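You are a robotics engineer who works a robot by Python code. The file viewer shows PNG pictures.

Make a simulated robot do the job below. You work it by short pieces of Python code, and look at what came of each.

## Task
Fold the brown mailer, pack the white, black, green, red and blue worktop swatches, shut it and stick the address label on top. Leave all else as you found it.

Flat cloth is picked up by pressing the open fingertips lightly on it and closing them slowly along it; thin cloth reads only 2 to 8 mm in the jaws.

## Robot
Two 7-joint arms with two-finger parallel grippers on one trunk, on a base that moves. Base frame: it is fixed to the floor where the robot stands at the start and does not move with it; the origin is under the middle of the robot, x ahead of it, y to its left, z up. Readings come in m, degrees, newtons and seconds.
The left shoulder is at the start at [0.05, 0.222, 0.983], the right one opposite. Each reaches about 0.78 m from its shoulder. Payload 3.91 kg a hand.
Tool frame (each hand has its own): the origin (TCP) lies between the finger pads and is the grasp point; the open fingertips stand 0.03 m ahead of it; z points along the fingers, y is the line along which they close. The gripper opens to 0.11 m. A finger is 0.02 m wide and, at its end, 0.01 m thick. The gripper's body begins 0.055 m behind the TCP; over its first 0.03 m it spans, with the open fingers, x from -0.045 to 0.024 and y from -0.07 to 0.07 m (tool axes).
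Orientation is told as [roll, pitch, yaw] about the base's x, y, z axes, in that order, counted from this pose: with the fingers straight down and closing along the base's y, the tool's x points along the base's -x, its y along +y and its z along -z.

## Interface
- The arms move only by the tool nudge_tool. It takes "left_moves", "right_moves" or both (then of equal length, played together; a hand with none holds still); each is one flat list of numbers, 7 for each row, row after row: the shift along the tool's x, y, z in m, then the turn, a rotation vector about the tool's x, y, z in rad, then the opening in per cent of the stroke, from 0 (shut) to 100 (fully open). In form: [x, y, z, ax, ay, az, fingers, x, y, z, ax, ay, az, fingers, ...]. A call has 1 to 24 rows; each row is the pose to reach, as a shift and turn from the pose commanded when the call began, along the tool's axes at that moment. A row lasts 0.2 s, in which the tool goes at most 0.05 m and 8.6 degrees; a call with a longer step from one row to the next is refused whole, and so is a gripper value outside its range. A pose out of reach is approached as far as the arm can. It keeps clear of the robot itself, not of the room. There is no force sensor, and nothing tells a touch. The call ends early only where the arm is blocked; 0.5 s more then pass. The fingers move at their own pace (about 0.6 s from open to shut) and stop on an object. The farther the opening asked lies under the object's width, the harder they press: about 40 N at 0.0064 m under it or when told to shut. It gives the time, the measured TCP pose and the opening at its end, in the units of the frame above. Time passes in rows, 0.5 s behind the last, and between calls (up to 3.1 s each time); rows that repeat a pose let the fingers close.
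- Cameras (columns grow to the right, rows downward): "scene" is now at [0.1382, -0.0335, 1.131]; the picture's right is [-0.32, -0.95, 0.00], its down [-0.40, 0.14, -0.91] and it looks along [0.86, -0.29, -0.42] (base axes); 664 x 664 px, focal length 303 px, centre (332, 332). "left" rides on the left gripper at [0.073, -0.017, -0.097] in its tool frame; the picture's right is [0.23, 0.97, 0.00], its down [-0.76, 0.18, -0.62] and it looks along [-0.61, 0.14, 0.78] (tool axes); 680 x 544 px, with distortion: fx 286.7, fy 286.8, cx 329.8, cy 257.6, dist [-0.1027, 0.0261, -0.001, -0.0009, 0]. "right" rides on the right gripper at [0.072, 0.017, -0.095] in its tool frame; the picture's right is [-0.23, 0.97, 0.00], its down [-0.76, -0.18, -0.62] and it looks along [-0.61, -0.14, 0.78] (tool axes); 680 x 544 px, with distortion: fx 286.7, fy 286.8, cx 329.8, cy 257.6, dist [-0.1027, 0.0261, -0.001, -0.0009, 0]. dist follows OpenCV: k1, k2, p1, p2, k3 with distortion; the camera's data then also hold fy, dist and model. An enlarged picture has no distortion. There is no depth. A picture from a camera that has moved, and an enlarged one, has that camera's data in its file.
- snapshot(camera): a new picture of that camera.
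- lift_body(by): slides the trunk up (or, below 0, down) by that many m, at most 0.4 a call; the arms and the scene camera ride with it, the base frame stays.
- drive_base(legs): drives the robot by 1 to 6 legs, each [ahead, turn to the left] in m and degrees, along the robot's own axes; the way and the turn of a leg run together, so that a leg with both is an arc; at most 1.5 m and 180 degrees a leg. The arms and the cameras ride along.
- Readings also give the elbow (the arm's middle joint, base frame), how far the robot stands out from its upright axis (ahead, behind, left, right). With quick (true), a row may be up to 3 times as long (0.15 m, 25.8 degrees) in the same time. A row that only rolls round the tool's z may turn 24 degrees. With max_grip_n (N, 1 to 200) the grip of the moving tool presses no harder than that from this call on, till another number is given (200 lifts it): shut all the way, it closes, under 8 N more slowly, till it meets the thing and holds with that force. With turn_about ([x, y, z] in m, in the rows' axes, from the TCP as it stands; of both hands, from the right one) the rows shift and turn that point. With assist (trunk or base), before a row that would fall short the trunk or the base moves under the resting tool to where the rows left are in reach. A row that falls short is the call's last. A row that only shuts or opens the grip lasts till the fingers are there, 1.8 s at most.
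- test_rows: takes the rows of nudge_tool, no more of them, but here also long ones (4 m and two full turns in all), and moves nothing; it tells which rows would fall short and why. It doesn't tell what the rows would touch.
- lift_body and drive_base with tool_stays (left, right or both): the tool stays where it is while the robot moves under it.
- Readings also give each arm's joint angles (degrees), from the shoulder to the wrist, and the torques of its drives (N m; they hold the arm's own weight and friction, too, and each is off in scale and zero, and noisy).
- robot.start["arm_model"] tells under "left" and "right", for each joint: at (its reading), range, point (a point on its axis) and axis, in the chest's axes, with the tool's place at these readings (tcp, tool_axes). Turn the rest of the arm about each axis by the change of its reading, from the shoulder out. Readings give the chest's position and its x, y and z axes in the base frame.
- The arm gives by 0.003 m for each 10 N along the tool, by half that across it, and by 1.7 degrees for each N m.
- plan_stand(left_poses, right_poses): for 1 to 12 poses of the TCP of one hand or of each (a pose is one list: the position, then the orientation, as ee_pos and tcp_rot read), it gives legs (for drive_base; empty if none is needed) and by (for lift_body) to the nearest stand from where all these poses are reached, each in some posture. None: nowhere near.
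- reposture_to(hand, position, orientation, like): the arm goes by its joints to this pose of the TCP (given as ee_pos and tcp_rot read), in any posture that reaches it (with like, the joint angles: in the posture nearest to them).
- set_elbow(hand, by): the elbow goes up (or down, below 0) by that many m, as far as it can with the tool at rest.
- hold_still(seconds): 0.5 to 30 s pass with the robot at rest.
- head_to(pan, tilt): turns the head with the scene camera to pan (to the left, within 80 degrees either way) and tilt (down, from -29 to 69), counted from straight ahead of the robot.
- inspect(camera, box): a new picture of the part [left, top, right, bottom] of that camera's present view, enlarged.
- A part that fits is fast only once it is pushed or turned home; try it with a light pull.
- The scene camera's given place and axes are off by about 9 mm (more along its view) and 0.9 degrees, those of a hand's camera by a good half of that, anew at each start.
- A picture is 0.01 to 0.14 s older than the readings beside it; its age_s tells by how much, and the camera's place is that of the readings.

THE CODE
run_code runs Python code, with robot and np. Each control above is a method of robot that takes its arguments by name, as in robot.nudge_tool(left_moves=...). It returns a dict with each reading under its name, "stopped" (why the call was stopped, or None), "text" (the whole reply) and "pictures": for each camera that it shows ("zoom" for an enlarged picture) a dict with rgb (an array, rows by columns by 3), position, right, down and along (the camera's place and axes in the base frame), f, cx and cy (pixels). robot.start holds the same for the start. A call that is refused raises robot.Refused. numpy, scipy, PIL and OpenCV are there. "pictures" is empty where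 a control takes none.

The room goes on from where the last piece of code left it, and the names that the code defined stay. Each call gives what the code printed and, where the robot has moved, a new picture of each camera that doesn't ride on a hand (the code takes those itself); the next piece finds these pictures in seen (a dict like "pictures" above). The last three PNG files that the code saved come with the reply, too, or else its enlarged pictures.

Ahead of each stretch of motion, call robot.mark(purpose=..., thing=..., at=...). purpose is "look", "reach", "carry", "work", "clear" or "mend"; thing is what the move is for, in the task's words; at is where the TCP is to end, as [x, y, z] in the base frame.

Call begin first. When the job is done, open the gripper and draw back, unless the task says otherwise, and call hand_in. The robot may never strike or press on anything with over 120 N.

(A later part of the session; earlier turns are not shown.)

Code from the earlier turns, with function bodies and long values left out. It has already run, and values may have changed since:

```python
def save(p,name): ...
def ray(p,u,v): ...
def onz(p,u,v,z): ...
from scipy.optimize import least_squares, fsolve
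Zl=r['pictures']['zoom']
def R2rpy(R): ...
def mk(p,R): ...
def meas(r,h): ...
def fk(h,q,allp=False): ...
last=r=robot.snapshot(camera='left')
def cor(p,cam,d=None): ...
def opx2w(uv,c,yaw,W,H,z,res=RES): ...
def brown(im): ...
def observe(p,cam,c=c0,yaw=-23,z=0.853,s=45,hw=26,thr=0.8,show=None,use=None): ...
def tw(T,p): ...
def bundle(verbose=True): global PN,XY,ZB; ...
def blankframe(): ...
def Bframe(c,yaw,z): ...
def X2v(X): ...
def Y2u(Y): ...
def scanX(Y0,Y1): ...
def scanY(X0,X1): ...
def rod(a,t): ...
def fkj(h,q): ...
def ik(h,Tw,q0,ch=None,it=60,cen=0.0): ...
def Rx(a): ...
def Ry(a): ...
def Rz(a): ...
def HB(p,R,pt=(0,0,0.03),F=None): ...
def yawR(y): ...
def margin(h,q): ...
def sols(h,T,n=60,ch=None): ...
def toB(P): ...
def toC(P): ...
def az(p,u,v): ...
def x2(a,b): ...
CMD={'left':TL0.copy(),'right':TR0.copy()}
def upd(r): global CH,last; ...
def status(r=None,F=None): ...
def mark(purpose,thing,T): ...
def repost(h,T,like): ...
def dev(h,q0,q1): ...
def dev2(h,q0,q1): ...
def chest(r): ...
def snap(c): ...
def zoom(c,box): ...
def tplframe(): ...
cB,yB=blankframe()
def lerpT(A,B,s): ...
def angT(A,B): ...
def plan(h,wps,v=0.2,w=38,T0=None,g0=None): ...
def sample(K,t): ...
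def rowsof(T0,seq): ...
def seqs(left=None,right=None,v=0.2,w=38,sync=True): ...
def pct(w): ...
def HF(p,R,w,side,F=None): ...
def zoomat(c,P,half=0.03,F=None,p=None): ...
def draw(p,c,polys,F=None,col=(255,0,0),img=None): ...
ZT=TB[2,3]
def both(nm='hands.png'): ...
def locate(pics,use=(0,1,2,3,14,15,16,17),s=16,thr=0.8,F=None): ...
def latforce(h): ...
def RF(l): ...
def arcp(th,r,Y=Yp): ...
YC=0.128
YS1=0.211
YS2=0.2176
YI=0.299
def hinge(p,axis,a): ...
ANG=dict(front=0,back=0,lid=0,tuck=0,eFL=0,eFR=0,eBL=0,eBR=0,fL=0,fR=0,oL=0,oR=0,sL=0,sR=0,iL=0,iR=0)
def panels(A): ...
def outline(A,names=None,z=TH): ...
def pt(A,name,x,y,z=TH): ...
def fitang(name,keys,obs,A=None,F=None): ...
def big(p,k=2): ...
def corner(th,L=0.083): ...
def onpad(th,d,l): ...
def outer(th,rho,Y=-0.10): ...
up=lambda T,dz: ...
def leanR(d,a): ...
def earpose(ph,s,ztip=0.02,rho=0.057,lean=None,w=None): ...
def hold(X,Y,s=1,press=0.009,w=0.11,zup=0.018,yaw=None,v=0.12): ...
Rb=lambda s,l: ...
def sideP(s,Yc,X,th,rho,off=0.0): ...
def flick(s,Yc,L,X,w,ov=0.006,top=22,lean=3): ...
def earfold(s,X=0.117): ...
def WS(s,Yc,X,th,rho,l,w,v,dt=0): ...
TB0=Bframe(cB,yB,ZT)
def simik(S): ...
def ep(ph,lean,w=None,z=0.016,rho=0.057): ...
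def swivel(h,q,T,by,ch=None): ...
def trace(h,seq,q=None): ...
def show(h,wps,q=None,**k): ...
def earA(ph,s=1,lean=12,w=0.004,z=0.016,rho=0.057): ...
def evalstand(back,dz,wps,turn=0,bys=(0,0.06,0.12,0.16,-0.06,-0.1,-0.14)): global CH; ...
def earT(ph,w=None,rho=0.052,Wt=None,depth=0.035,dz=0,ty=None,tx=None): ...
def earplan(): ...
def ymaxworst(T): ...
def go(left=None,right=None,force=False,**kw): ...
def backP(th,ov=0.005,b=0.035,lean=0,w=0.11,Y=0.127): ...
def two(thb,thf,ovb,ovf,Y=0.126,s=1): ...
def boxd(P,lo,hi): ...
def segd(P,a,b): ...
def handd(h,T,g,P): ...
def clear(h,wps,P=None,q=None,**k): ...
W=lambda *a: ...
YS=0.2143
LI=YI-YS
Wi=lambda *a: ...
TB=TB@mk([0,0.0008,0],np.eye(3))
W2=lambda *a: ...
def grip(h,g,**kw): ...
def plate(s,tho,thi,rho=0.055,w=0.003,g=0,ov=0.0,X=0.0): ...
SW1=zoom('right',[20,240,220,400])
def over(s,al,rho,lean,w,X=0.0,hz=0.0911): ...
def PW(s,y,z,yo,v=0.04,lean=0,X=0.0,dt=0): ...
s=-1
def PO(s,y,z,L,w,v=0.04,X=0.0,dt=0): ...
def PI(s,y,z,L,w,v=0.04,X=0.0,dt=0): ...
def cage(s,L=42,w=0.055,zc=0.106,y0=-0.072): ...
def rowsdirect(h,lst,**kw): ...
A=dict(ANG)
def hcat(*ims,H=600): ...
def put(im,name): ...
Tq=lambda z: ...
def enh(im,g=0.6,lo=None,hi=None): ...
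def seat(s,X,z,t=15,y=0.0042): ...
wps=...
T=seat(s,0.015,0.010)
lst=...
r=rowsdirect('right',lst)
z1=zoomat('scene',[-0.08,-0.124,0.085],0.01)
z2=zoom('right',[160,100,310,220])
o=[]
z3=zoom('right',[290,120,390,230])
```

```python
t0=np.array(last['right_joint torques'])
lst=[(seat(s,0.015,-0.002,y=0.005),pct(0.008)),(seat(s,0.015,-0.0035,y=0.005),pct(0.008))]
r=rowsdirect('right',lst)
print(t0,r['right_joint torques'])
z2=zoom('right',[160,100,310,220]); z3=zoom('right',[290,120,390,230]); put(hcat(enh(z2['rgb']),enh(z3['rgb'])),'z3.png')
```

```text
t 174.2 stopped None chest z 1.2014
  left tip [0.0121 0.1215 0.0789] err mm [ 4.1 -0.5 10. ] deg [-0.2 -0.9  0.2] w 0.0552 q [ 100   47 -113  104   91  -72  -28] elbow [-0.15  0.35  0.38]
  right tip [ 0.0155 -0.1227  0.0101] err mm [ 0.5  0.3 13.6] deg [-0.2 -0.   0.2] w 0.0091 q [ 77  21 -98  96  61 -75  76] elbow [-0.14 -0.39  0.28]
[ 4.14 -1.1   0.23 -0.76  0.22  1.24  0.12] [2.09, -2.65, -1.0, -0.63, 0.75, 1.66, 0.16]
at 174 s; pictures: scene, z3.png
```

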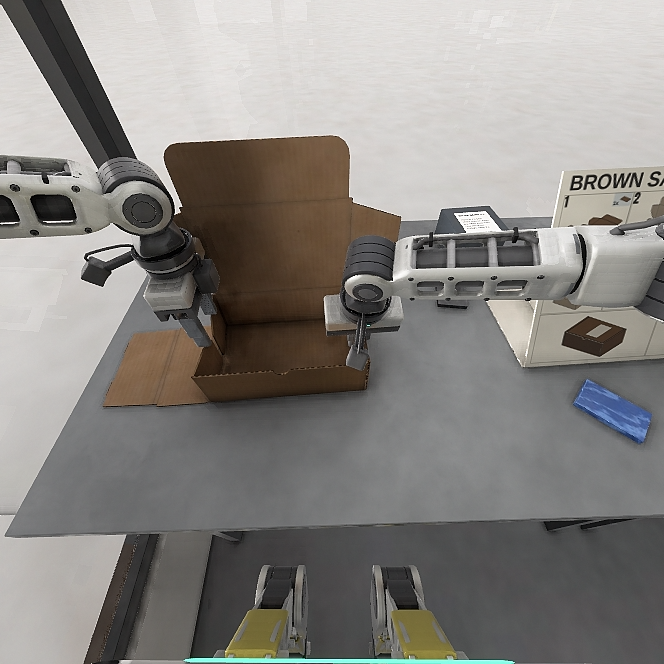

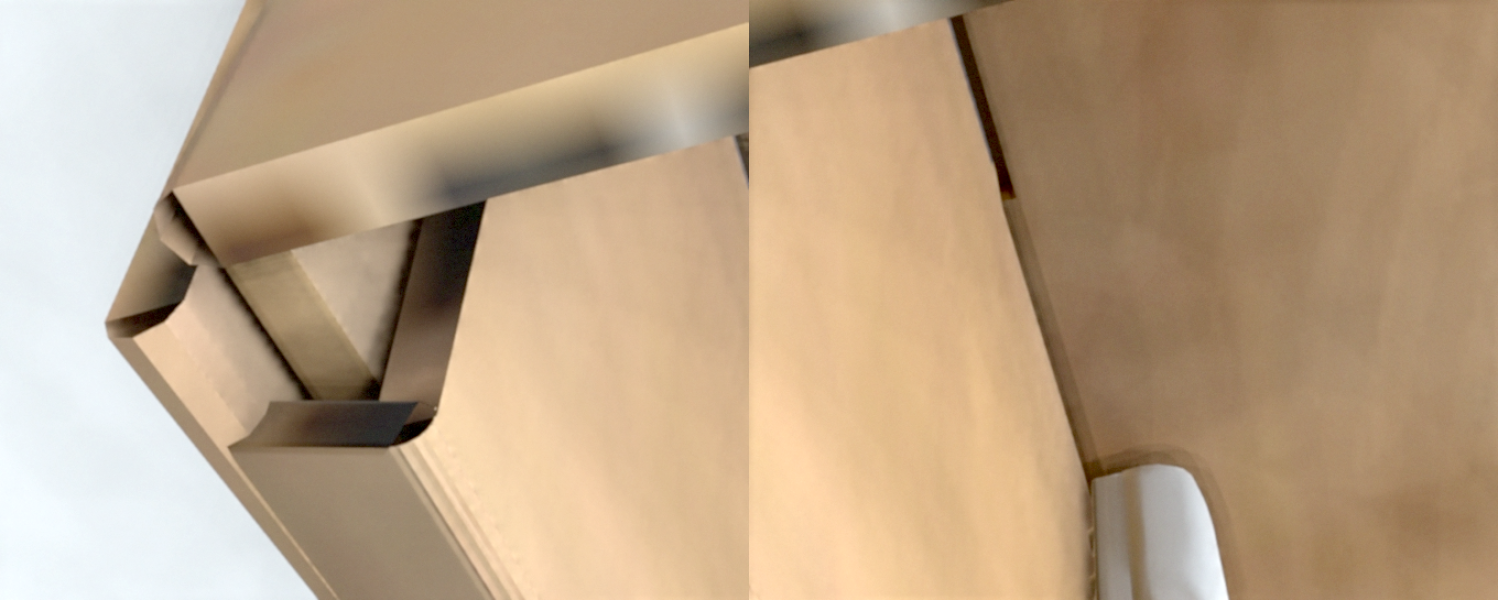

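```python
lst=[(seat(s,0.015,-0.003,y=0.005),pct(0.0035)),(seat(s,0.015,-0.003,y=0.005),pct(0.0035)),(seat(s,0.015,-0.002,y=0.0055),pct(0.012)),(seat(s,0.015,0.003,y=0.0075),pct(0.020)),(seat(s,0.014,0.013,y=0.009),pct(0.024)),(seat(s,0.010,0.028,y=0.009,t=10),pct(0.024))]
mark('work','mailer: seat and check right tabs',lst[-1][0])
r=rowsdirect('right',lst)
print([l for l in r['text'].split('\n') if not l.startswith(('left_','right_','chest','trunk','robot x','stands','head'))])
z2=zoomat('right',[-0.043,-0.12,0.004],0.02); z1=zoomat('right',[-0.078,-0.124,0.085],0.012)
put(hcat(enh(z2['rgb']),enh(z1['rgb'])),'z2.png'); a,b=both()
```

```text
t 176.0 stopped None chest z 1.2015
  left tip [0.0122 0.1217 0.0789] err mm [ 4.1 -0.4 10. ] deg [-0.2 -0.7  0.3] w 0.0552 q [ 100   47 -113  105   92  -72  -28] elbow [-0.15  0.35  0.38]
  right tip [ 0.0093 -0.1176  0.0276] err mm [-0.7  1.4 -0.4] deg [-0.1  0.3  0.2] w 0.0241 q [ 78  20 -95  94  68 -79  73] elbow [-0.14 -0.38  0.29]
['time_s: 176.0', "right joints allow a turn about the tool's z of: [150.0, -250.0]"]
at 176 s; pictures: scene, z2.png, hands.png
```

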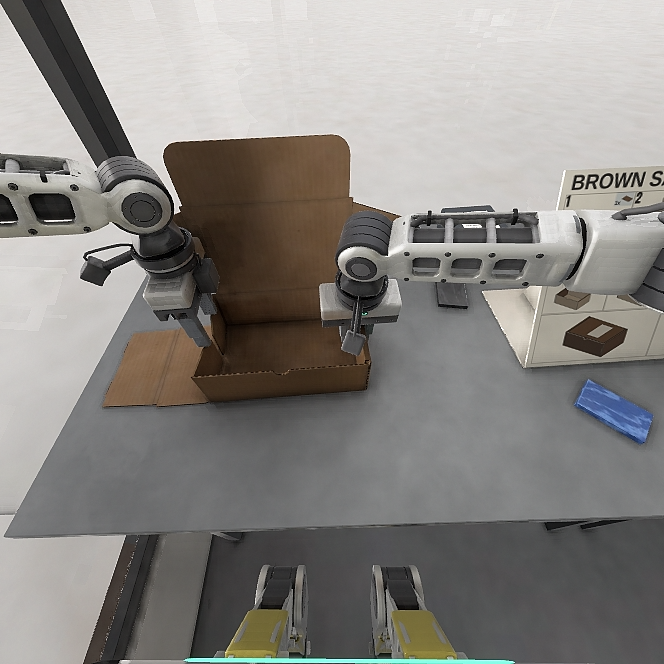

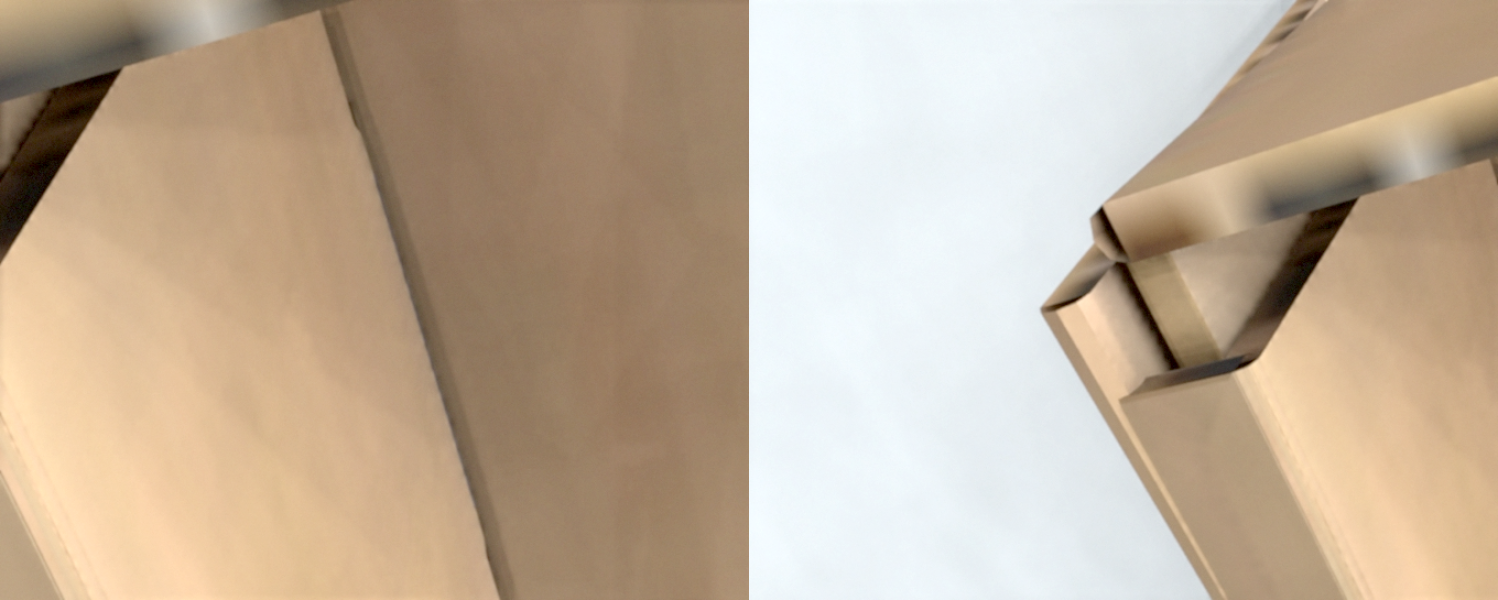

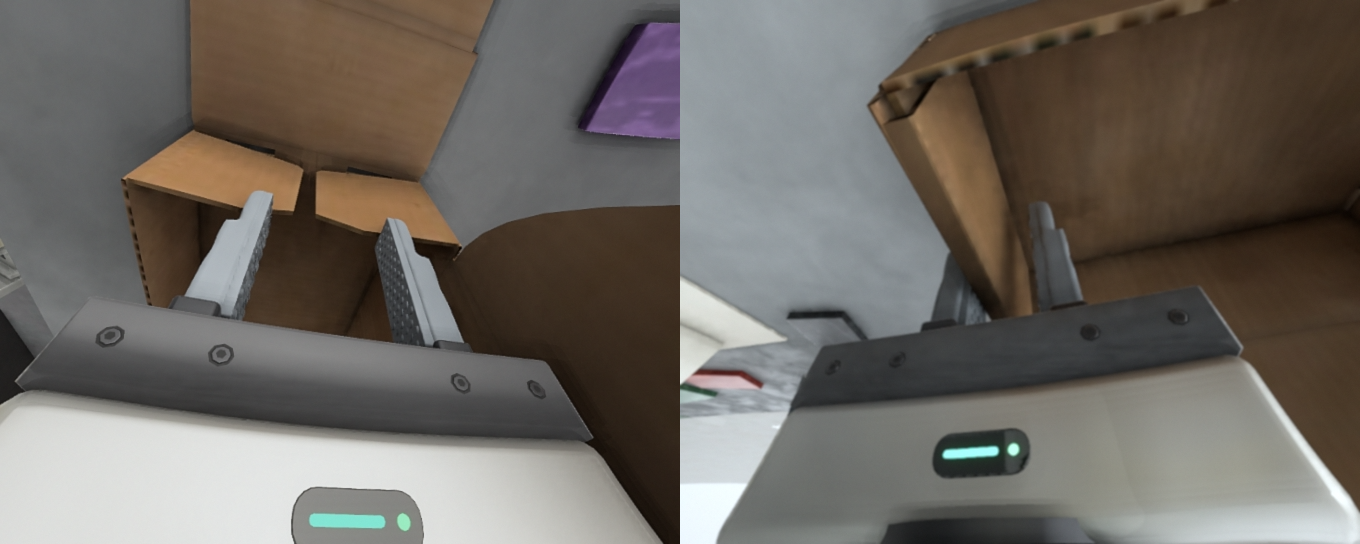

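```python
ANG.update(oR=90,sR=88,iR=92,eFR=90,eBR=90)
B0=lambda P: tw(np.linalg.inv(TB0),P)
pc=cor(SW1,'right'); print('cam',B0(pc['position']))
for n,pts in dict(red=[(349,127),(465,165),(502,215),(380,180)],green=[(268,177),(335,170),(393,224),(320,226)]).items():
    P=B0(np.array([onz(pc,u,v,ZT+0.012) for u,v in pts])); print(n,P.round(3).tolist(),np.linalg.norm(P-np.roll(P,1,0),axis=1).round(3))
save(SW1,'sw1.png'); save(Zl,'zl.png')
print(B0(last['chest position']),B0([0.3873,0.1372,ZT]),last['stands out'], B0(TB[:3,3]))
```

```text
cam [[-0.0443 -0.0516  0.2613]]
red [[0.255, -0.594, 0.012], [0.281, -0.519, 0.012], [0.329, -0.523, 0.012], [0.307, -0.612, 0.012]] [0.054 0.08  0.049 0.092]
green [[0.319, -0.731, 0.012], [0.301, -0.648, 0.012], [0.358, -0.642, 0.012], [0.374, -0.731, 0.012]] [0.055 0.084 0.057 0.09 ]
[[-0.4057 -0.0775  0.3517]] [[-0.4084 -0.0754  0.    ]] [0.496, 0.293, 0.497, 0.362] [[0.0314 0.016  0.    ]]
at 176 s; pictures: sw1.png, zl.png
```

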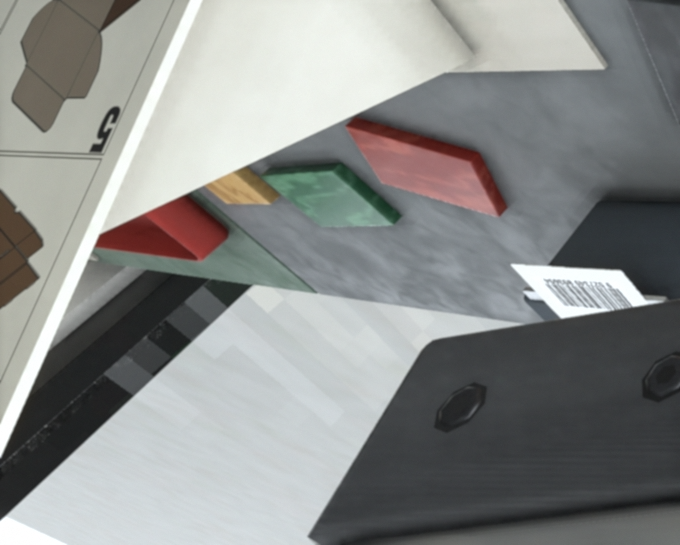

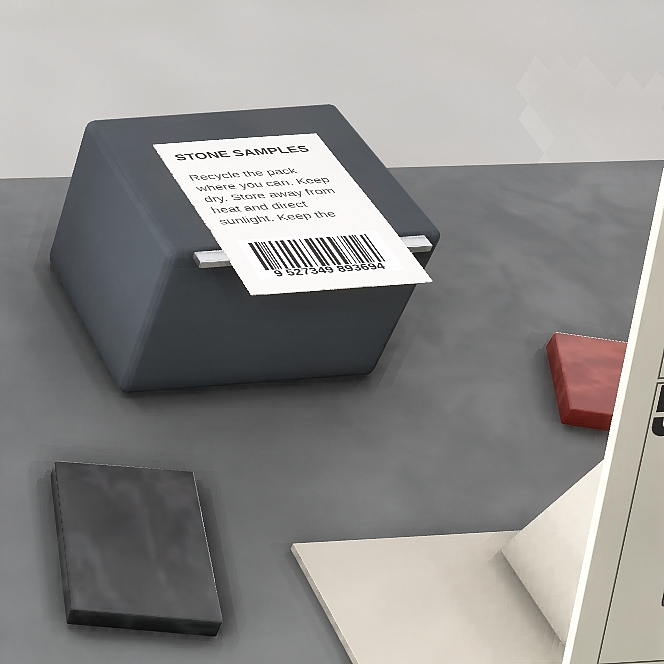

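```python
print(robot.start['text'][:2500])
def pose6(T): return [float(x) for x in T[:3,3]]+[float(x) for x in R2rpy(T[:3,:3])]
def standof(legs,st=None):
    x,y,h=last['robot x, y, heading'] if st is None else st
    for d,t in legs:
        a=np.radians(h); tr=np.radians(t); ch=d if abs(tr)<1e-6 else d*2*np.sin(tr/2)/tr
        x+=ch*np.cos(a+tr/2); y+=ch*np.sin(a+tr/2); h+=t
    return x,y,h
for nm,hand,p in [('green','right',[0.338,-0.688,0.001]),('green','left',[0.338,-0.688,0.001]),('red','right',[0.293,-0.562,0.001])]:
    T=HB(p,yawR(90 if hand=='right' else -90),F=TB0)
    try:
        r_=robot.plan_stand(**{hand+'_poses':[pose6(T)]}); print(nm,hand,r_['text'])
        if r_.get('legs'):
            x,y,h=standof(r_['legs']); print(B0([x,y,ZT]),h-yB)
    except Exception as e: print(e)
```

```text
time_s: 0.0
left_ee_pos: [0.4011, -0.0486, 1.1058]
left_tcp_rot: [0.0, 0.0, 0.3]
left_grip_width: 0.1099
left_joint angles: [127.4, -4.4, -81.3, 52.7, -61.2, 115.2, -113.3]
left_joint torques: [11.53, 3.5, 3.58, -1.99, 0.06, -0.05, 0.01]
left_elbow: [0.2837, 0.1792, 1.1663]
right_ee_pos: [0.2798, -0.2919, 1.1343]
right_tcp_rot: [-0.1, -0.1, -0.1]
right_grip_width: 0.1099
right_joint angles: [-0.9, 131.4, 43.7, 97.4, -37.6, 114.7, -142.7]
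right_joint torques: [4.09, 6.54, 2.95, -3.91, 0.16, -0.06, 0.06]
right_elbow: [0.0692, -0.4407, 1.1901]
trunk travel left (down, up): [-0.225, 0.257]
robot x, y, heading: [0.0005, -0.0016, -0.1]
stands out: [0.446, 0.293, 0.293, 0.511]
chest position: [0.0, 0.0002, 0.9824]
chest axes: [[1.0, 0.0, 0.0], [0.0, 1.0, 0.0], [0.0, 0.0, 1.0]]
head pan, tilt: [-18.8, 24.8]
green right legs: [[0.0, -90.0], [0.525, 0.0], [0.0, 180.0]]
by: -0.1
[[-0.4016 -0.6002  0.    ]] 90.73747541964546
green left legs: [[0.0, -90.0], [0.525, 0.0]]
by: -0.1
[[-0.4016 -0.6002  0.    ]] -89.26252458035454
red right legs: [[0.0, -90.0], [0.525, 0.0], [0.0, 180.0]]
by: -0.1
[[-0.4016 -0.6002  0.    ]] 90.73747541964546
at 176 s; pictures: scene
```

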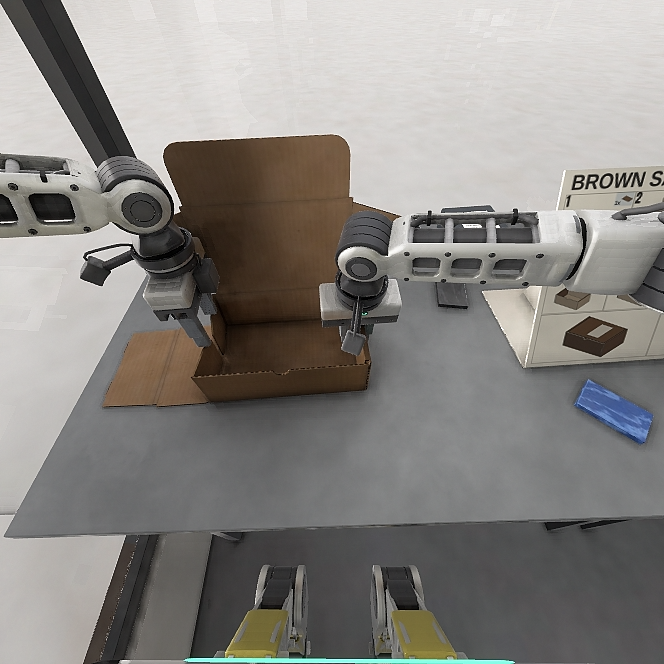

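```python
sc=snap('scene'); pc=cor(sc,'scene')
print('black',B0(np.array([onz(cor(Zl,'scene'),u,v,ZT+0.012) for u,v in [(55,462),(193,472),(222,622),(68,609)]])).round(3).tolist())
print('foot',B0(onz(cor(Zl,'scene'),292,545,ZT+0.003)).round(3),'disp bottom',B0(np.array([onz(cor(Zl,'scene'),u,v,ZT) for u,v in [(125,392),(372,374),(50,262)]])).round(3).tolist())
TBsave=TB.copy()
def leftrecipe(s=1):
    a,b=flick(s,YS,LI,0,0.05,ov=0.0075)
    w1=a+b[:2]+[WS(s,YS,0,t,LI-0.0075,3,0.05,0.04) for t in (3,9,15,24,33,42,51)]+[WS(s,YS,0,t,LI-0.006,3,0.05,0.04) for t in (57,64)]
    w2=[WS(s,YS2,0,t,rho,l,0.05,0.05) for t,rho,l in[(6,.09,12),(9,.076,14),(21,.072,15),(35,.067,15),(52,.06,14),(67,.056,13),(78,.055,12)]]
    w3=[plate(s,a_,b_,rho=0.048) for a_,b_ in[(0,78),(30,85),(60,95),(89.5,100)]]
    return w1,w2,w3
for dx,dy in[(0.03,-0.10),(0.03,-0.12),(0.04,-0.135),(0.05,-0.11),(0.06,-0.10)]:
    TB=TB0@mk([dx,dy,0],np.eye(3)); w1,w2,w3=leftrecipe()
    print(dx,dy,[round(max(ymaxworst(w[0]) for w in ww),3) for ww in (w1,w2,w3,cage(1),cage(1)[-1:])])
TB=TBsave.copy()
```

```text
black [[0.239, -0.284, 0.012], [0.233, -0.341, 0.012], [0.145, -0.33, 0.012], [0.152, -0.272, 0.012]]
foot [[ 0.198 -0.375  0.003]] disp bottom [[0.302, -0.331, 0.0], [0.315, -0.447, 0.0], [0.404, -0.317, 0.0]]
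0.03 -0.1 [np.float64(0.379), np.float64(0.393), np.float64(0.374), np.float64(0.41), np.float64(0.365)]
0.03 -0.12 [np.float64(0.37), np.float64(0.385), np.float64(0.365), np.float64(0.404), np.float64(0.354)]
0.04 -0.135 [np.float64(0.358), np.float64(0.374), np.float64(0.352), np.float64(0.395), np.float64(0.34)]
0.05 -0.11 [np.float64(0.364), np.float64(0.379), np.float64(0.36), np.float64(0.397), np.float64(0.349)]
0.06 -0.1 [np.float64(0.363), np.float64(0.377), np.float64(0.359), np.float64(0.395), np.float64(0.349)]
at 176 s; pictures: none, as the robot has not moved
```

```python
s=-1
Tg=seat(s,0.005,0.030,t=0,y=0.005)
TBn=TB0@mk([0.04,-0.135,0],Rz(-2)); D=TBn@np.linalg.inv(TB)
Lc=CMD['left'].copy()
Rw=[(seat(s,0.005,0.030,t=0,y=0.006),pct(0.020),0.05,0.6),(Tg,pct(0.005),0.05,0.6),(Tg,None,0.05,0.3),(D@Tg,None,0.12)]
TB=TBn.copy(); aL,bL=flick(1,YS,LI,0,0.05,ov=0.0075); TB=TBsave.copy()
Lw=[(up(Lc,0.014),None,0.025),(HB([-0.012,0.125,0.115],yawR(-88)),None,0.08),(HB([-0.025,0.135,0.125],yawR(-55)),None,0.08),(HB([-0.01,0.14,0.11],yawR(-12)),pct(0.05),0.1),(up(aL[0][0],0.06),pct(0.05),0.1)]
for h,w_ in(('left',Lw),('right',Rw)):
    K=plan(h,w_,0.2,38); print(h,[round(k[0],2) for k in K])
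go(left=Lw,right=Rw,sync=False,test=True); clear('right',Rw)
print(max(ymaxworst(w[0]) for w in Lw))
```

```text
left [0, np.float64(0.56), np.float64(1.03), np.float64(1.9), np.float64(3.03), np.float64(3.59)]
right [0, 0.6, 1.2, 1.5, np.float64(2.77)]
rows 18
 ik left worst 0.0001 margin 31 [  99.   46. -114.   98.   96.  -70.   46.] elbow [-0.17  0.35  0.38] [-0.14  0.37  0.4 ]
 ik right worst 0.0000 margin 32 [ 78.  44. -93. 100.  79. -80.  60.] elbow [-0.13 -0.49  0.29] [-0.07 -0.37  0.3 ]
every row is in reach
right {'fing': 0.111, 'body': 0.056, 'cam': 0.146, 'wrist': 0.093, 'fore': 0.101, 'upper': 0.148}
0.38162685775829713
at 176 s; pictures: scene
```

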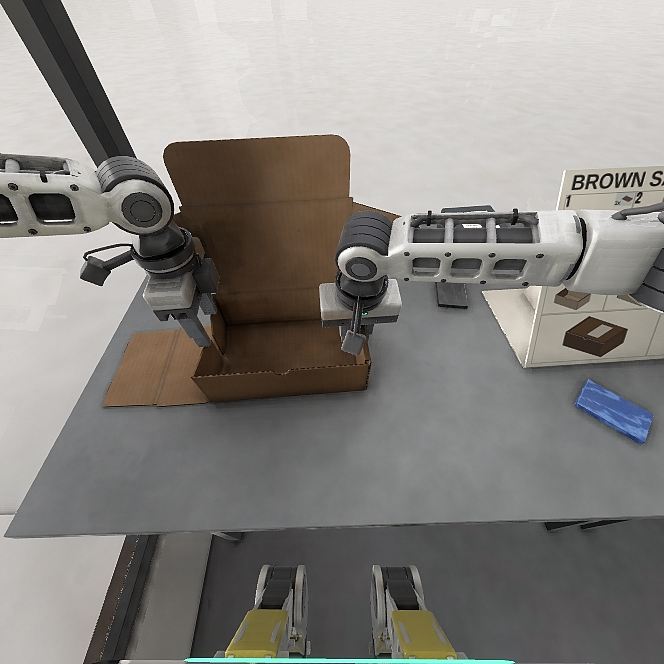

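```python
Lw=[(up(Lc,0.014),None,0.025),(HB([-0.008,0.115,0.115],yawR(-88)),None,0.08),(HB([-0.008,0.112,0.122],yawR(-55)),None,0.08),(HB([0.005,0.115,0.11],yawR(-12)),pct(0.05),0.1),(up(aL[0][0],0.06),pct(0.05),0.1)]
print([round(ymaxworst(w[0]),3) for w in Lw])
mark('carry','mailer: slide right to fold its left side',Rw[-1][0])
r=go(left=Lw,right=Rw,sync=False,quiet=True)
TB=TBn.copy(); status()
a,b=both()
sc=snap('scene'); put(draw(big(sc),'scene',outline(ANG,None,0.003))[200:900,150:1050],'z.png')
```

```text
[np.float64(0.361), np.float64(0.363), np.float64(0.362), np.float64(0.358), np.float64(0.359)]
t 180.7 stopped None chest z 1.2039
  left tip [0.0014 0.2825 0.0729] err mm [ 1.4  2.5 -0.4] deg [-0.   0.4  0.3] w 0.0503 q [  98   46 -113   97   96  -71   46] elbow [-0.2   0.48  0.38]
  right tip [ 0.005  -0.1217  0.032 ] err mm [-0.   1.3  2. ] deg [-0.1  0.2  0.3] w 0.0089 q [ 77  44 -92 100  79 -81  60] elbow [-0.15 -0.36  0.3 ]
at 181 s; pictures: scene, hands.png, z.png
```

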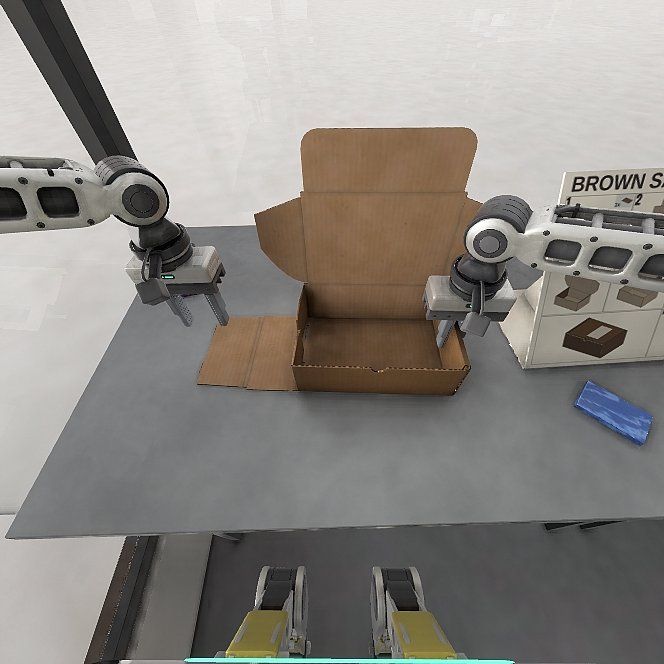

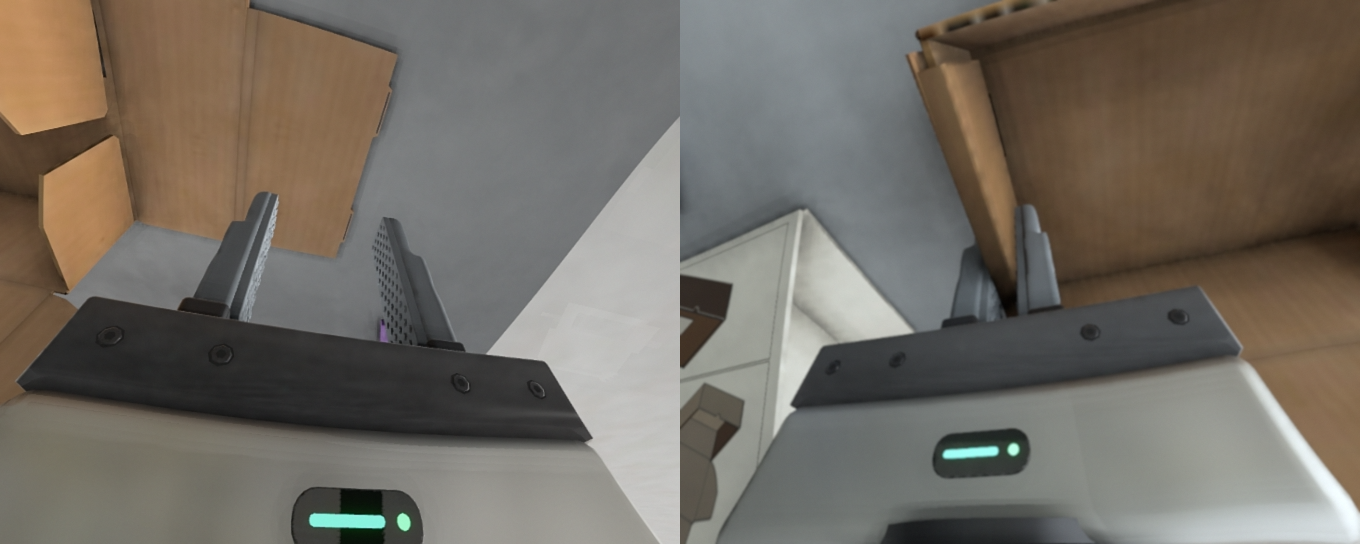

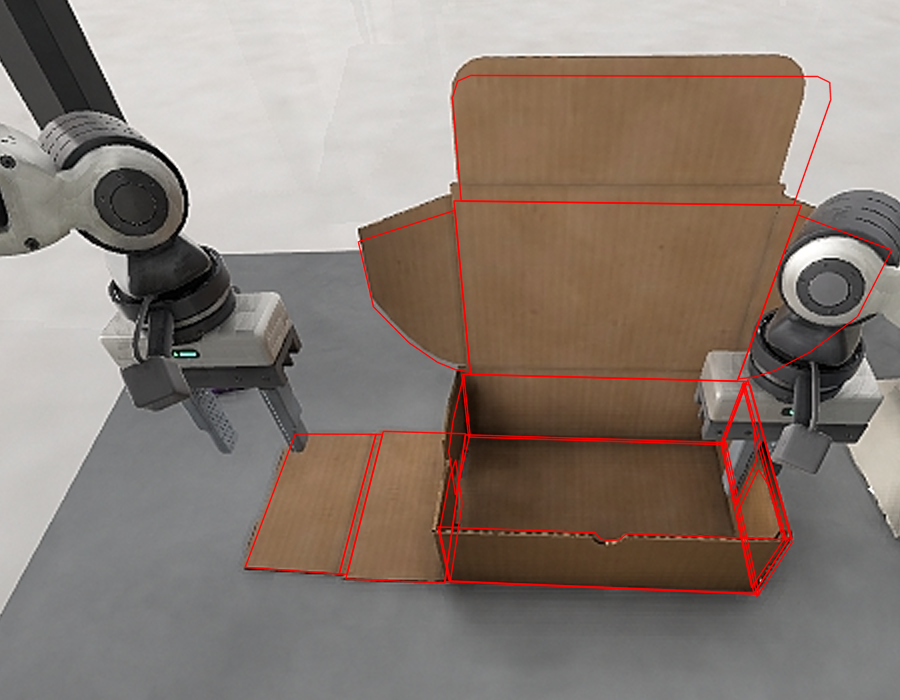

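```python
s=-1
Rw=[(seat(s,0.005,0.032,t=0,y=0.0055),pct(0.026),0.05,0.3),(HB([0.0,-0.121,0.105],yawR(8)),pct(0.03),0.15),(HB([-0.012,-0.06,0.115],yawR(60)),pct(0.06),0.15),(HB([-0.012,-0.045,0.085],yawR(90)),None,0.12),(HB([-0.012,-0.045,0.015],yawR(90)),None,0.12),(HB([-0.012,-0.045,0.003-0.0105],yawR(90)),None,0.04)]
show('right',Rw); clear('right',Rw)
mark('reach','mailer: hold its floor down',Rw[-1][0])
r=go(right=Rw,w=42)
a,b=both()
zl=zoom('left',[200,0,460,280]); put(hcat(zl['rgb'],draw(zl,'left',outline(ANG,['oL','sL','iL'],0.003)),H=700),'z.png'); print(zl['rgb'].shape)
```

```text
right n 21 worst 0.0001 margin 25 [ 75.  31. -97.  96.  75. -77. -20.] elbow [-0.13 -0.49  0.28] [-0.09 -0.43  0.34]
right {'fing': 0.101, 'body': 0.056, 'cam': 0.121, 'wrist': 0.093, 'fore': 0.102, 'upper': 0.169}
t 185.1 stopped None chest z 1.2055
  left tip [-0.0002  0.2815  0.0736] err mm [-0.2  1.5  0.3] deg [-0.1  0.3  0.3] w 0.0503 q [  98   46 -113   97   96  -70   46] elbow [-0.2   0.48  0.38]
  right tip [-0.0143 -0.0443  0.004 ] err mm [-2.3  0.7 11.5] deg [-0.4  0.  -0.2] w 0.0599 q [ 76  31 -97  97  76 -78 -19] elbow [-0.12 -0.3   0.29]
(545, 680, 3)
at 185 s; pictures: scene, hands.png, z.png
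```

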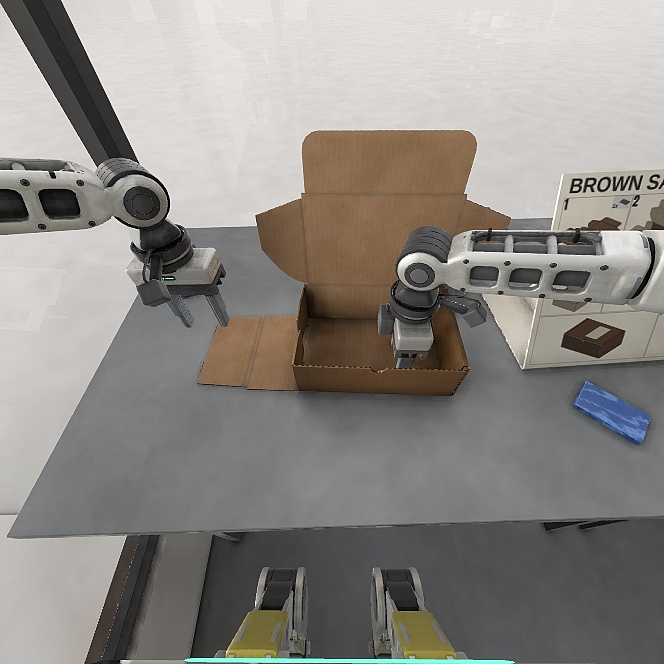

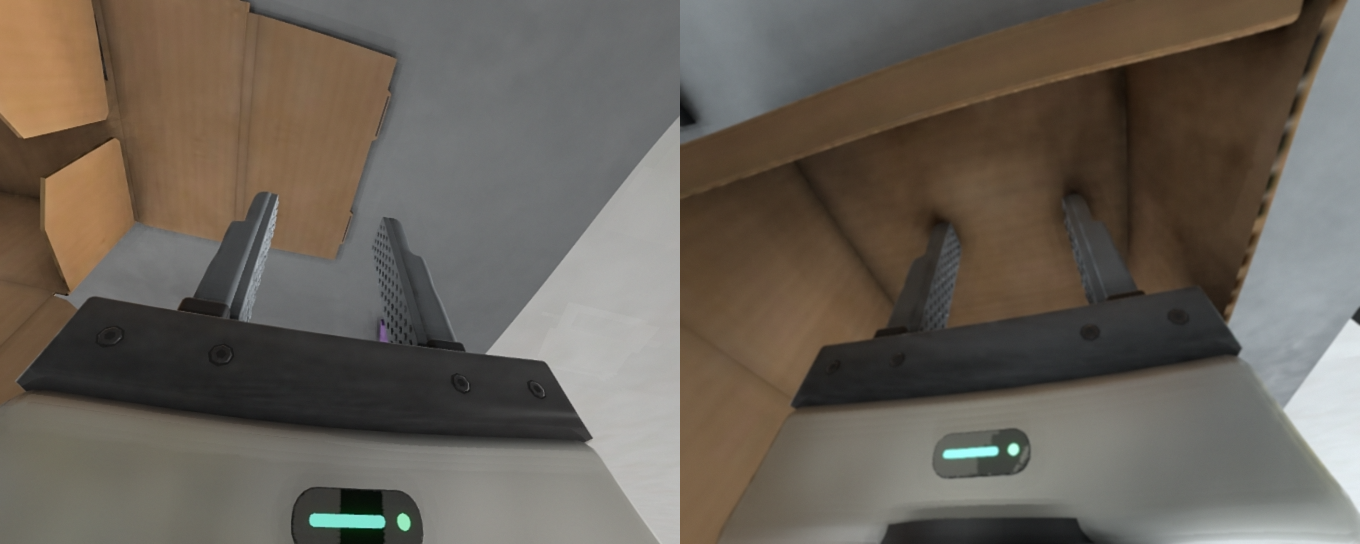

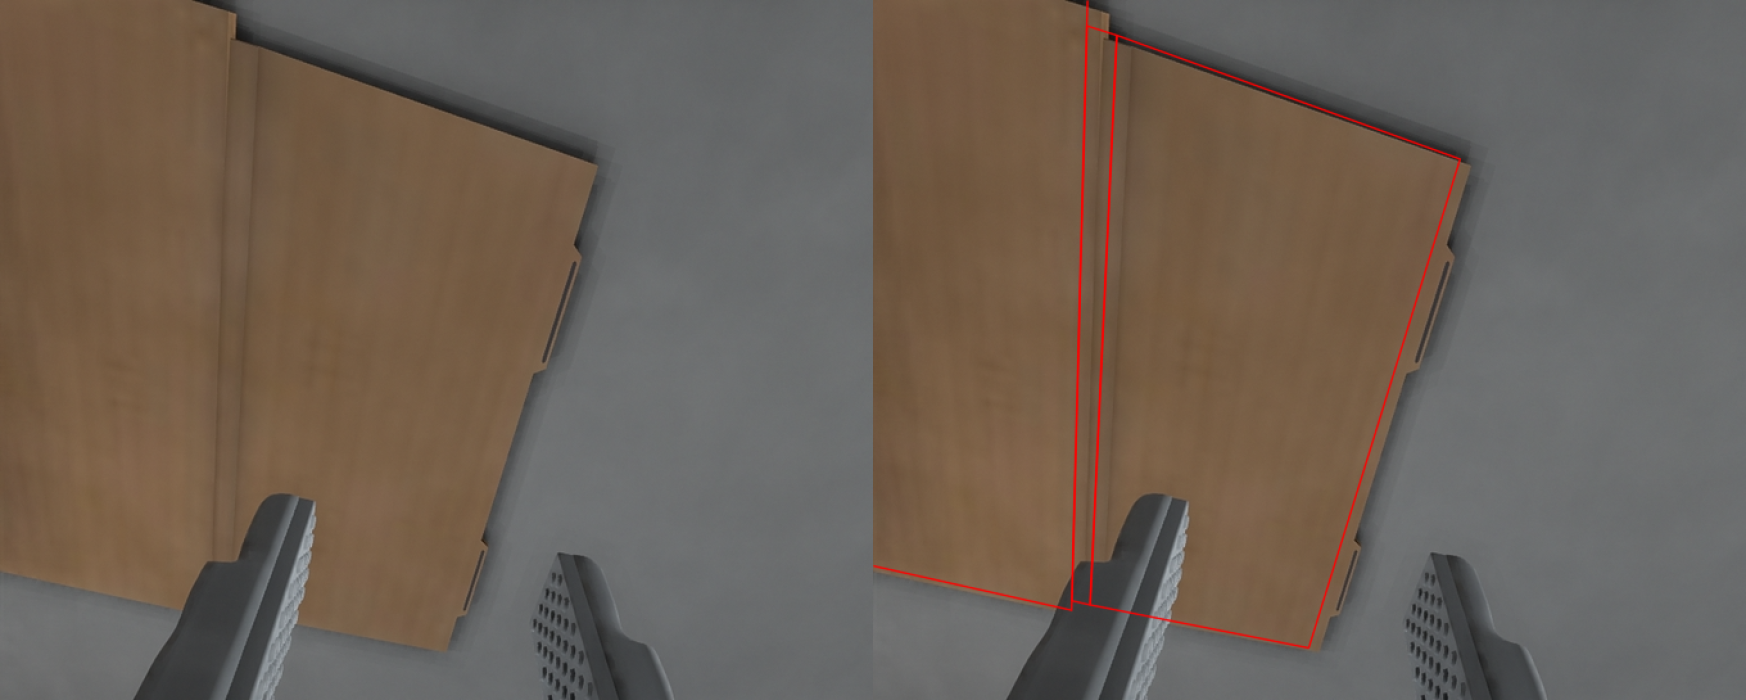

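```python
k=545/700
def refit(obs,keys=(),A=None,F=None):
    "fit box x,y,yaw and crease angles; obs=(pic,cam,panel,(x,y,z),px)"
    A=dict(ANG if A is None else A); F=TB if F is None else F
    def res(v):
        Fn=F@mk([v[0],v[1],0],Rz(v[2]))
        for k_,a_ in zip(keys,v[3:]): A[k_]=a_
        out=[]
        for p,c,n,X,uv in obs:
            o,d=ray(cor(p,c),*uv); P=tw(Fn,pt(A,n,*X))[0]-o; out.append((P-d*(P@d))*1000)
        return np.concatenate(out)
    so=least_squares(res,[1e-4,1e-4,0.01]+[A[k_]+1e-2 for k_ in keys],x_scale=[.001,.001,.5]+[1]*len(keys)); res(so.x)
    print('dx,dy mm',(so.x[:2]*1000).round(1),'yaw',so.x[2].round(2),dict(zip(keys,so.x[3:].round(1).tolist())),'res mm',np.linalg.norm(so.fun.reshape(-1,3),axis=1).round(1))
    return F@mk([so.x[0],so.x[1],0],Rz(so.x[2])),A
obs=[(zl,'left','iL',(-0.0757,YI,0.003),(598*k,165*k)),(zl,'left','iL',(0.0757,YI,0.003),(447*k,651*k)),(zl,'left','oL',(-0.0828,YS1+0.001,0.003),(236*k,14*k))]
TBa,_=refit(obs)
zs=zoom('scene',[270,260,480,420]); 
put(hcat(zs['rgb'],draw(zs,'scene',outline(ANG,['front','back','eFL','eBL','oR','sR','oL'],0.0015),F=TBa),H=zs['rgb'].shape[0]),'z.png'); print(zs['rgb'].shape)
put(draw(big(a),'left',outline(ANG,['front','back','eFL','eBL','oL','iL'],0.0),F=TBa),'z2.png')
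```

```text
dx,dy mm [2.9 4. ] yaw 0.45 {} res mm [0.4 0.1 0.4]
(664, 664, 3)
at 185 s; pictures: z.png, z2.png
```

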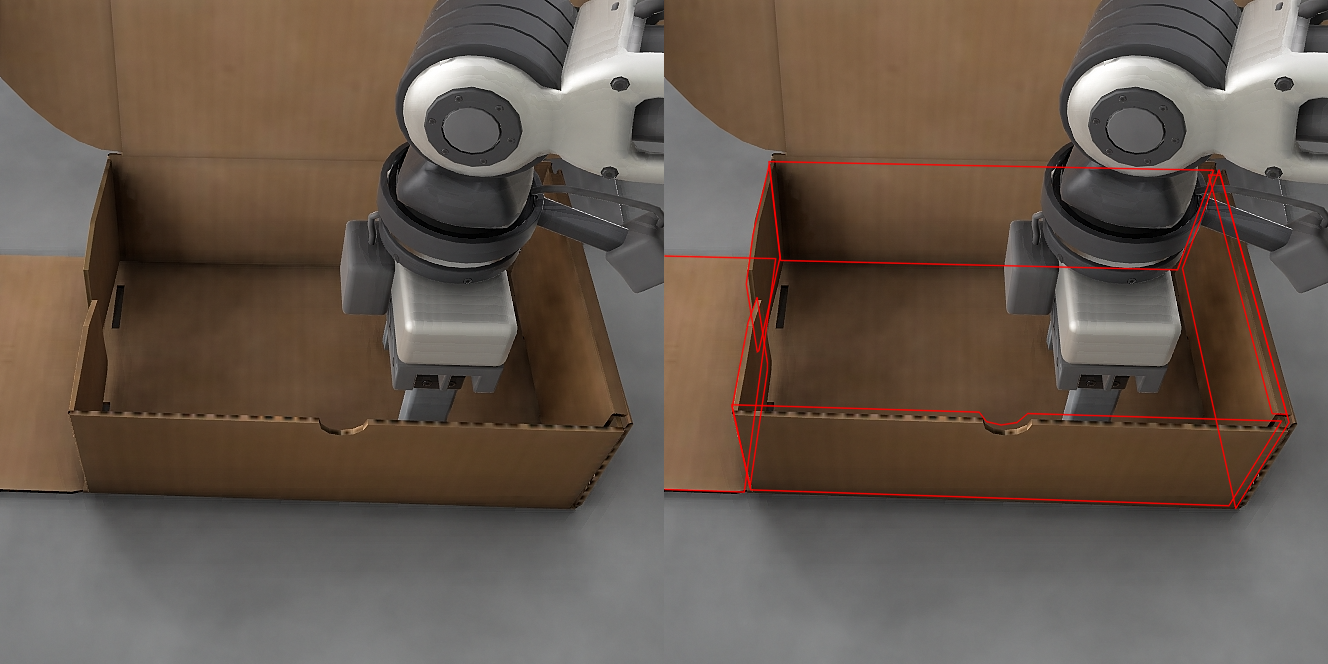

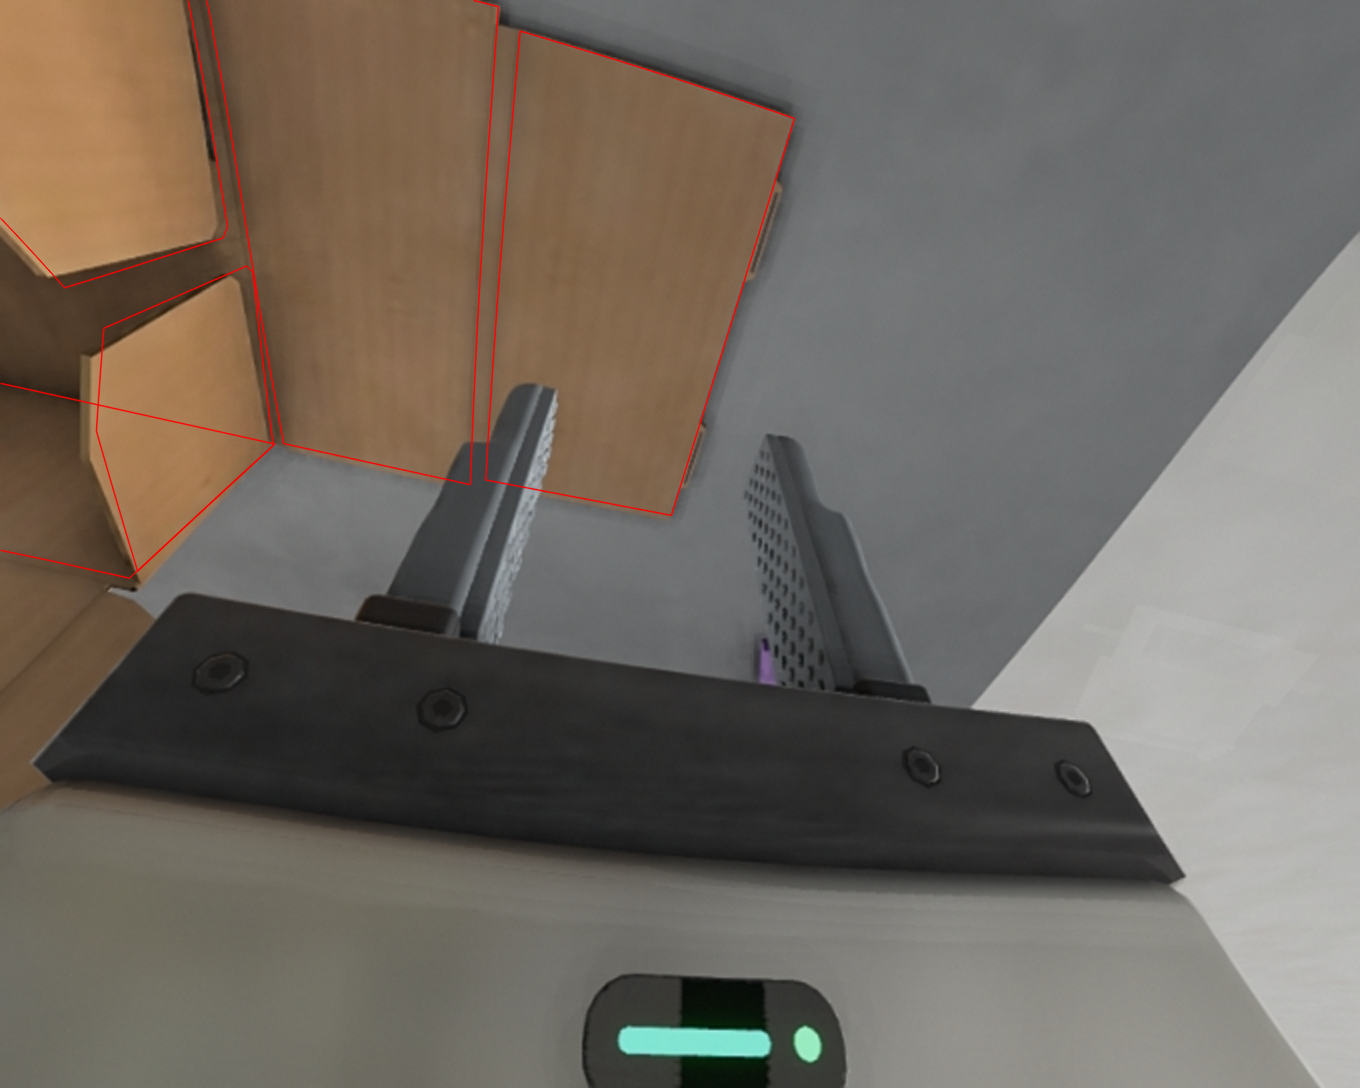

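```python
TB=TBa.copy(); ANG.update(front=87.5,back=87,eFL=92,eBL=88); s=1
aL,bL=flick(s,YS,LI,0,0.05,ov=0.0075)
w1=aL+bL[:2]+[WS(s,YS,0,t,LI-0.0075,3,0.05,0.03 if t<10 else 0.04) for t in (3,6,9,15,21,27)]
mark('work','mailer: fold left side panel',w1[-1][0])
r=go(left=w1)
print(latforce('left'),latforce('right'))
a,b=both(); z=zoomat('scene',[0,0.2,0.02],0.12); save(z,'z.png')
```

```text
t 187.9 stopped None chest z 1.2039
  left tip [0.0002 0.2655 0.036 ] err mm [ 0.2  6.7 -0.5] deg [0.6 0.3 0.2] w 0.0515 q [  94   42 -115   96   93  -66   49] elbow [-0.18  0.46  0.36]
  right tip [-0.0175 -0.0482  0.0039] err mm [-2.2  0.7 11.4] deg [-0.5  0.  -0.2] w 0.0599 q [ 76  31 -97  97  76 -78 -19] elbow [-0.13 -0.3   0.29]
[ 0.1 -8.5  0.4] [ 2.9  4.5 -0. ]
at 188 s; pictures: scene, hands.png, z.png
```

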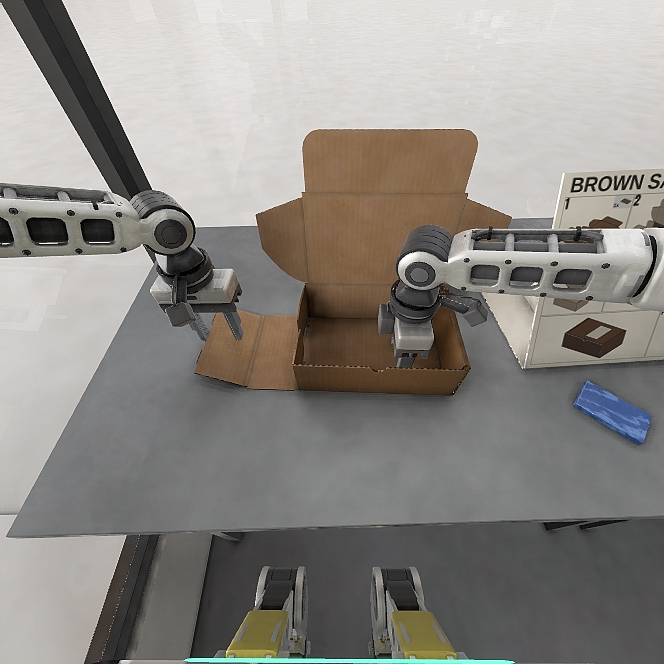

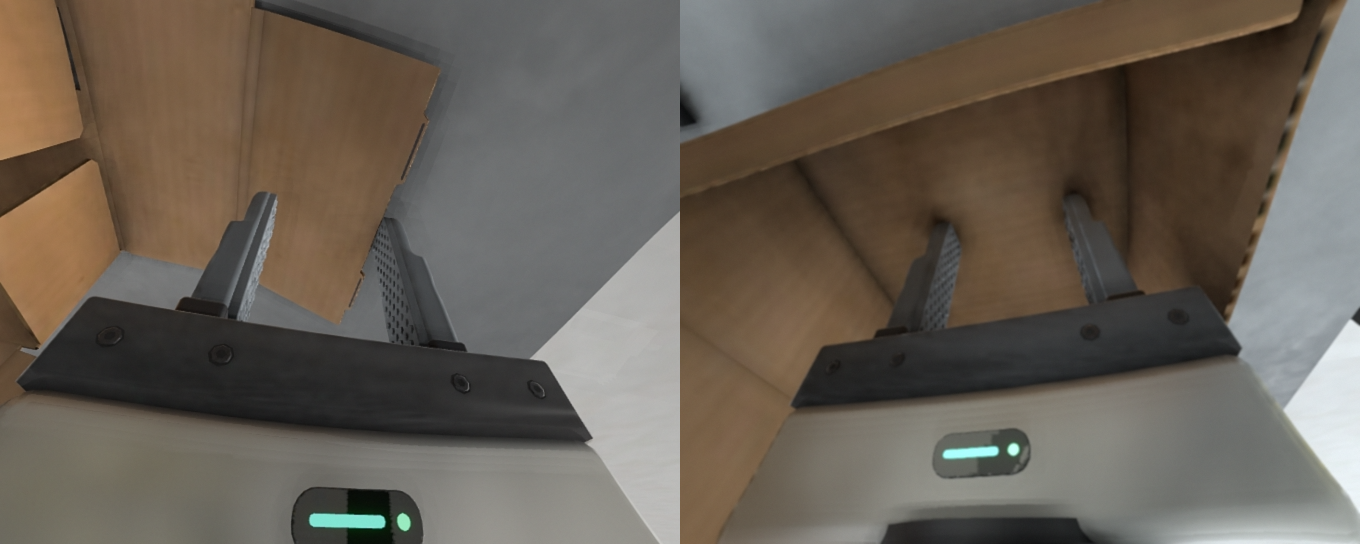

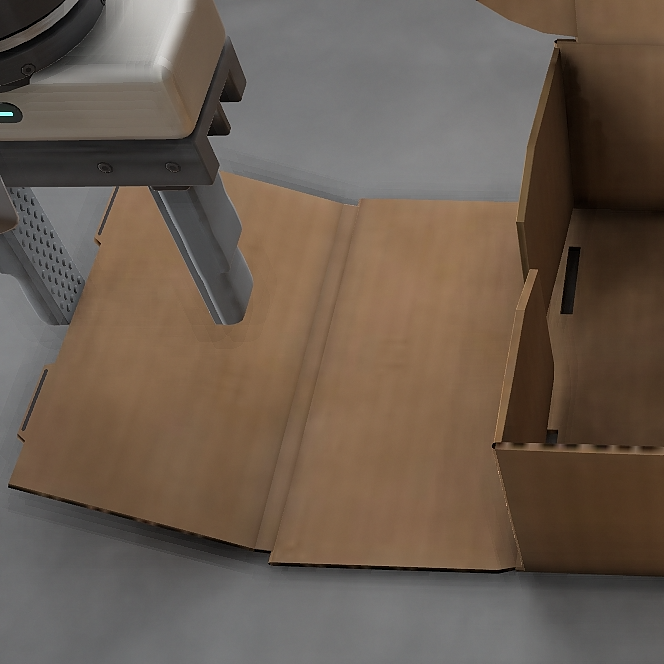

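```python
w1=[WS(s,YS,0,t,LI-0.0075,3,0.05,0.045) for t in (33,39,45,51)]+[WS(s,YS,0,t,LI-0.006,3,0.05,0.045) for t in (57,64)]+[WS(s,YS,0,58,LI+.004,3,0.05,0.05),WS(s,YS,0,40,LI+.012,3,0.05,0.08),WS(s,YS,0,20,LI+.011,6,0.05,0.08)]
mark('work','mailer: fold left side panel',w1[-1][0])
r=go(left=w1)
a,b=both(); z=zoomat('scene',[0,0.22,0.02],0.10)
A=dict(ANG); A.update(iL=17); put(hcat(z['rgb'],draw(z,'scene',outline(A,['oL','sL','iL'],0.0015)),H=664),'z.png')
```

```text
t 191.2 stopped None chest z 1.2048
  left tip [0.0002 0.2801 0.0358] err mm [0.2 0.3 0.4] deg [ 0.1 -0.1 -0. ] w 0.0506 q [  92   47 -112   95   94  -65   44] elbow [-0.2   0.48  0.36]
  right tip [-0.0175 -0.0482  0.0039] err mm [-2.2  0.7 11.4] deg [-0.4  0.  -0.2] w 0.0599 q [ 76  31 -97  97  76 -78 -19] elbow [-0.13 -0.31  0.29]
at 191 s; pictures: scene, hands.png, z.png
```

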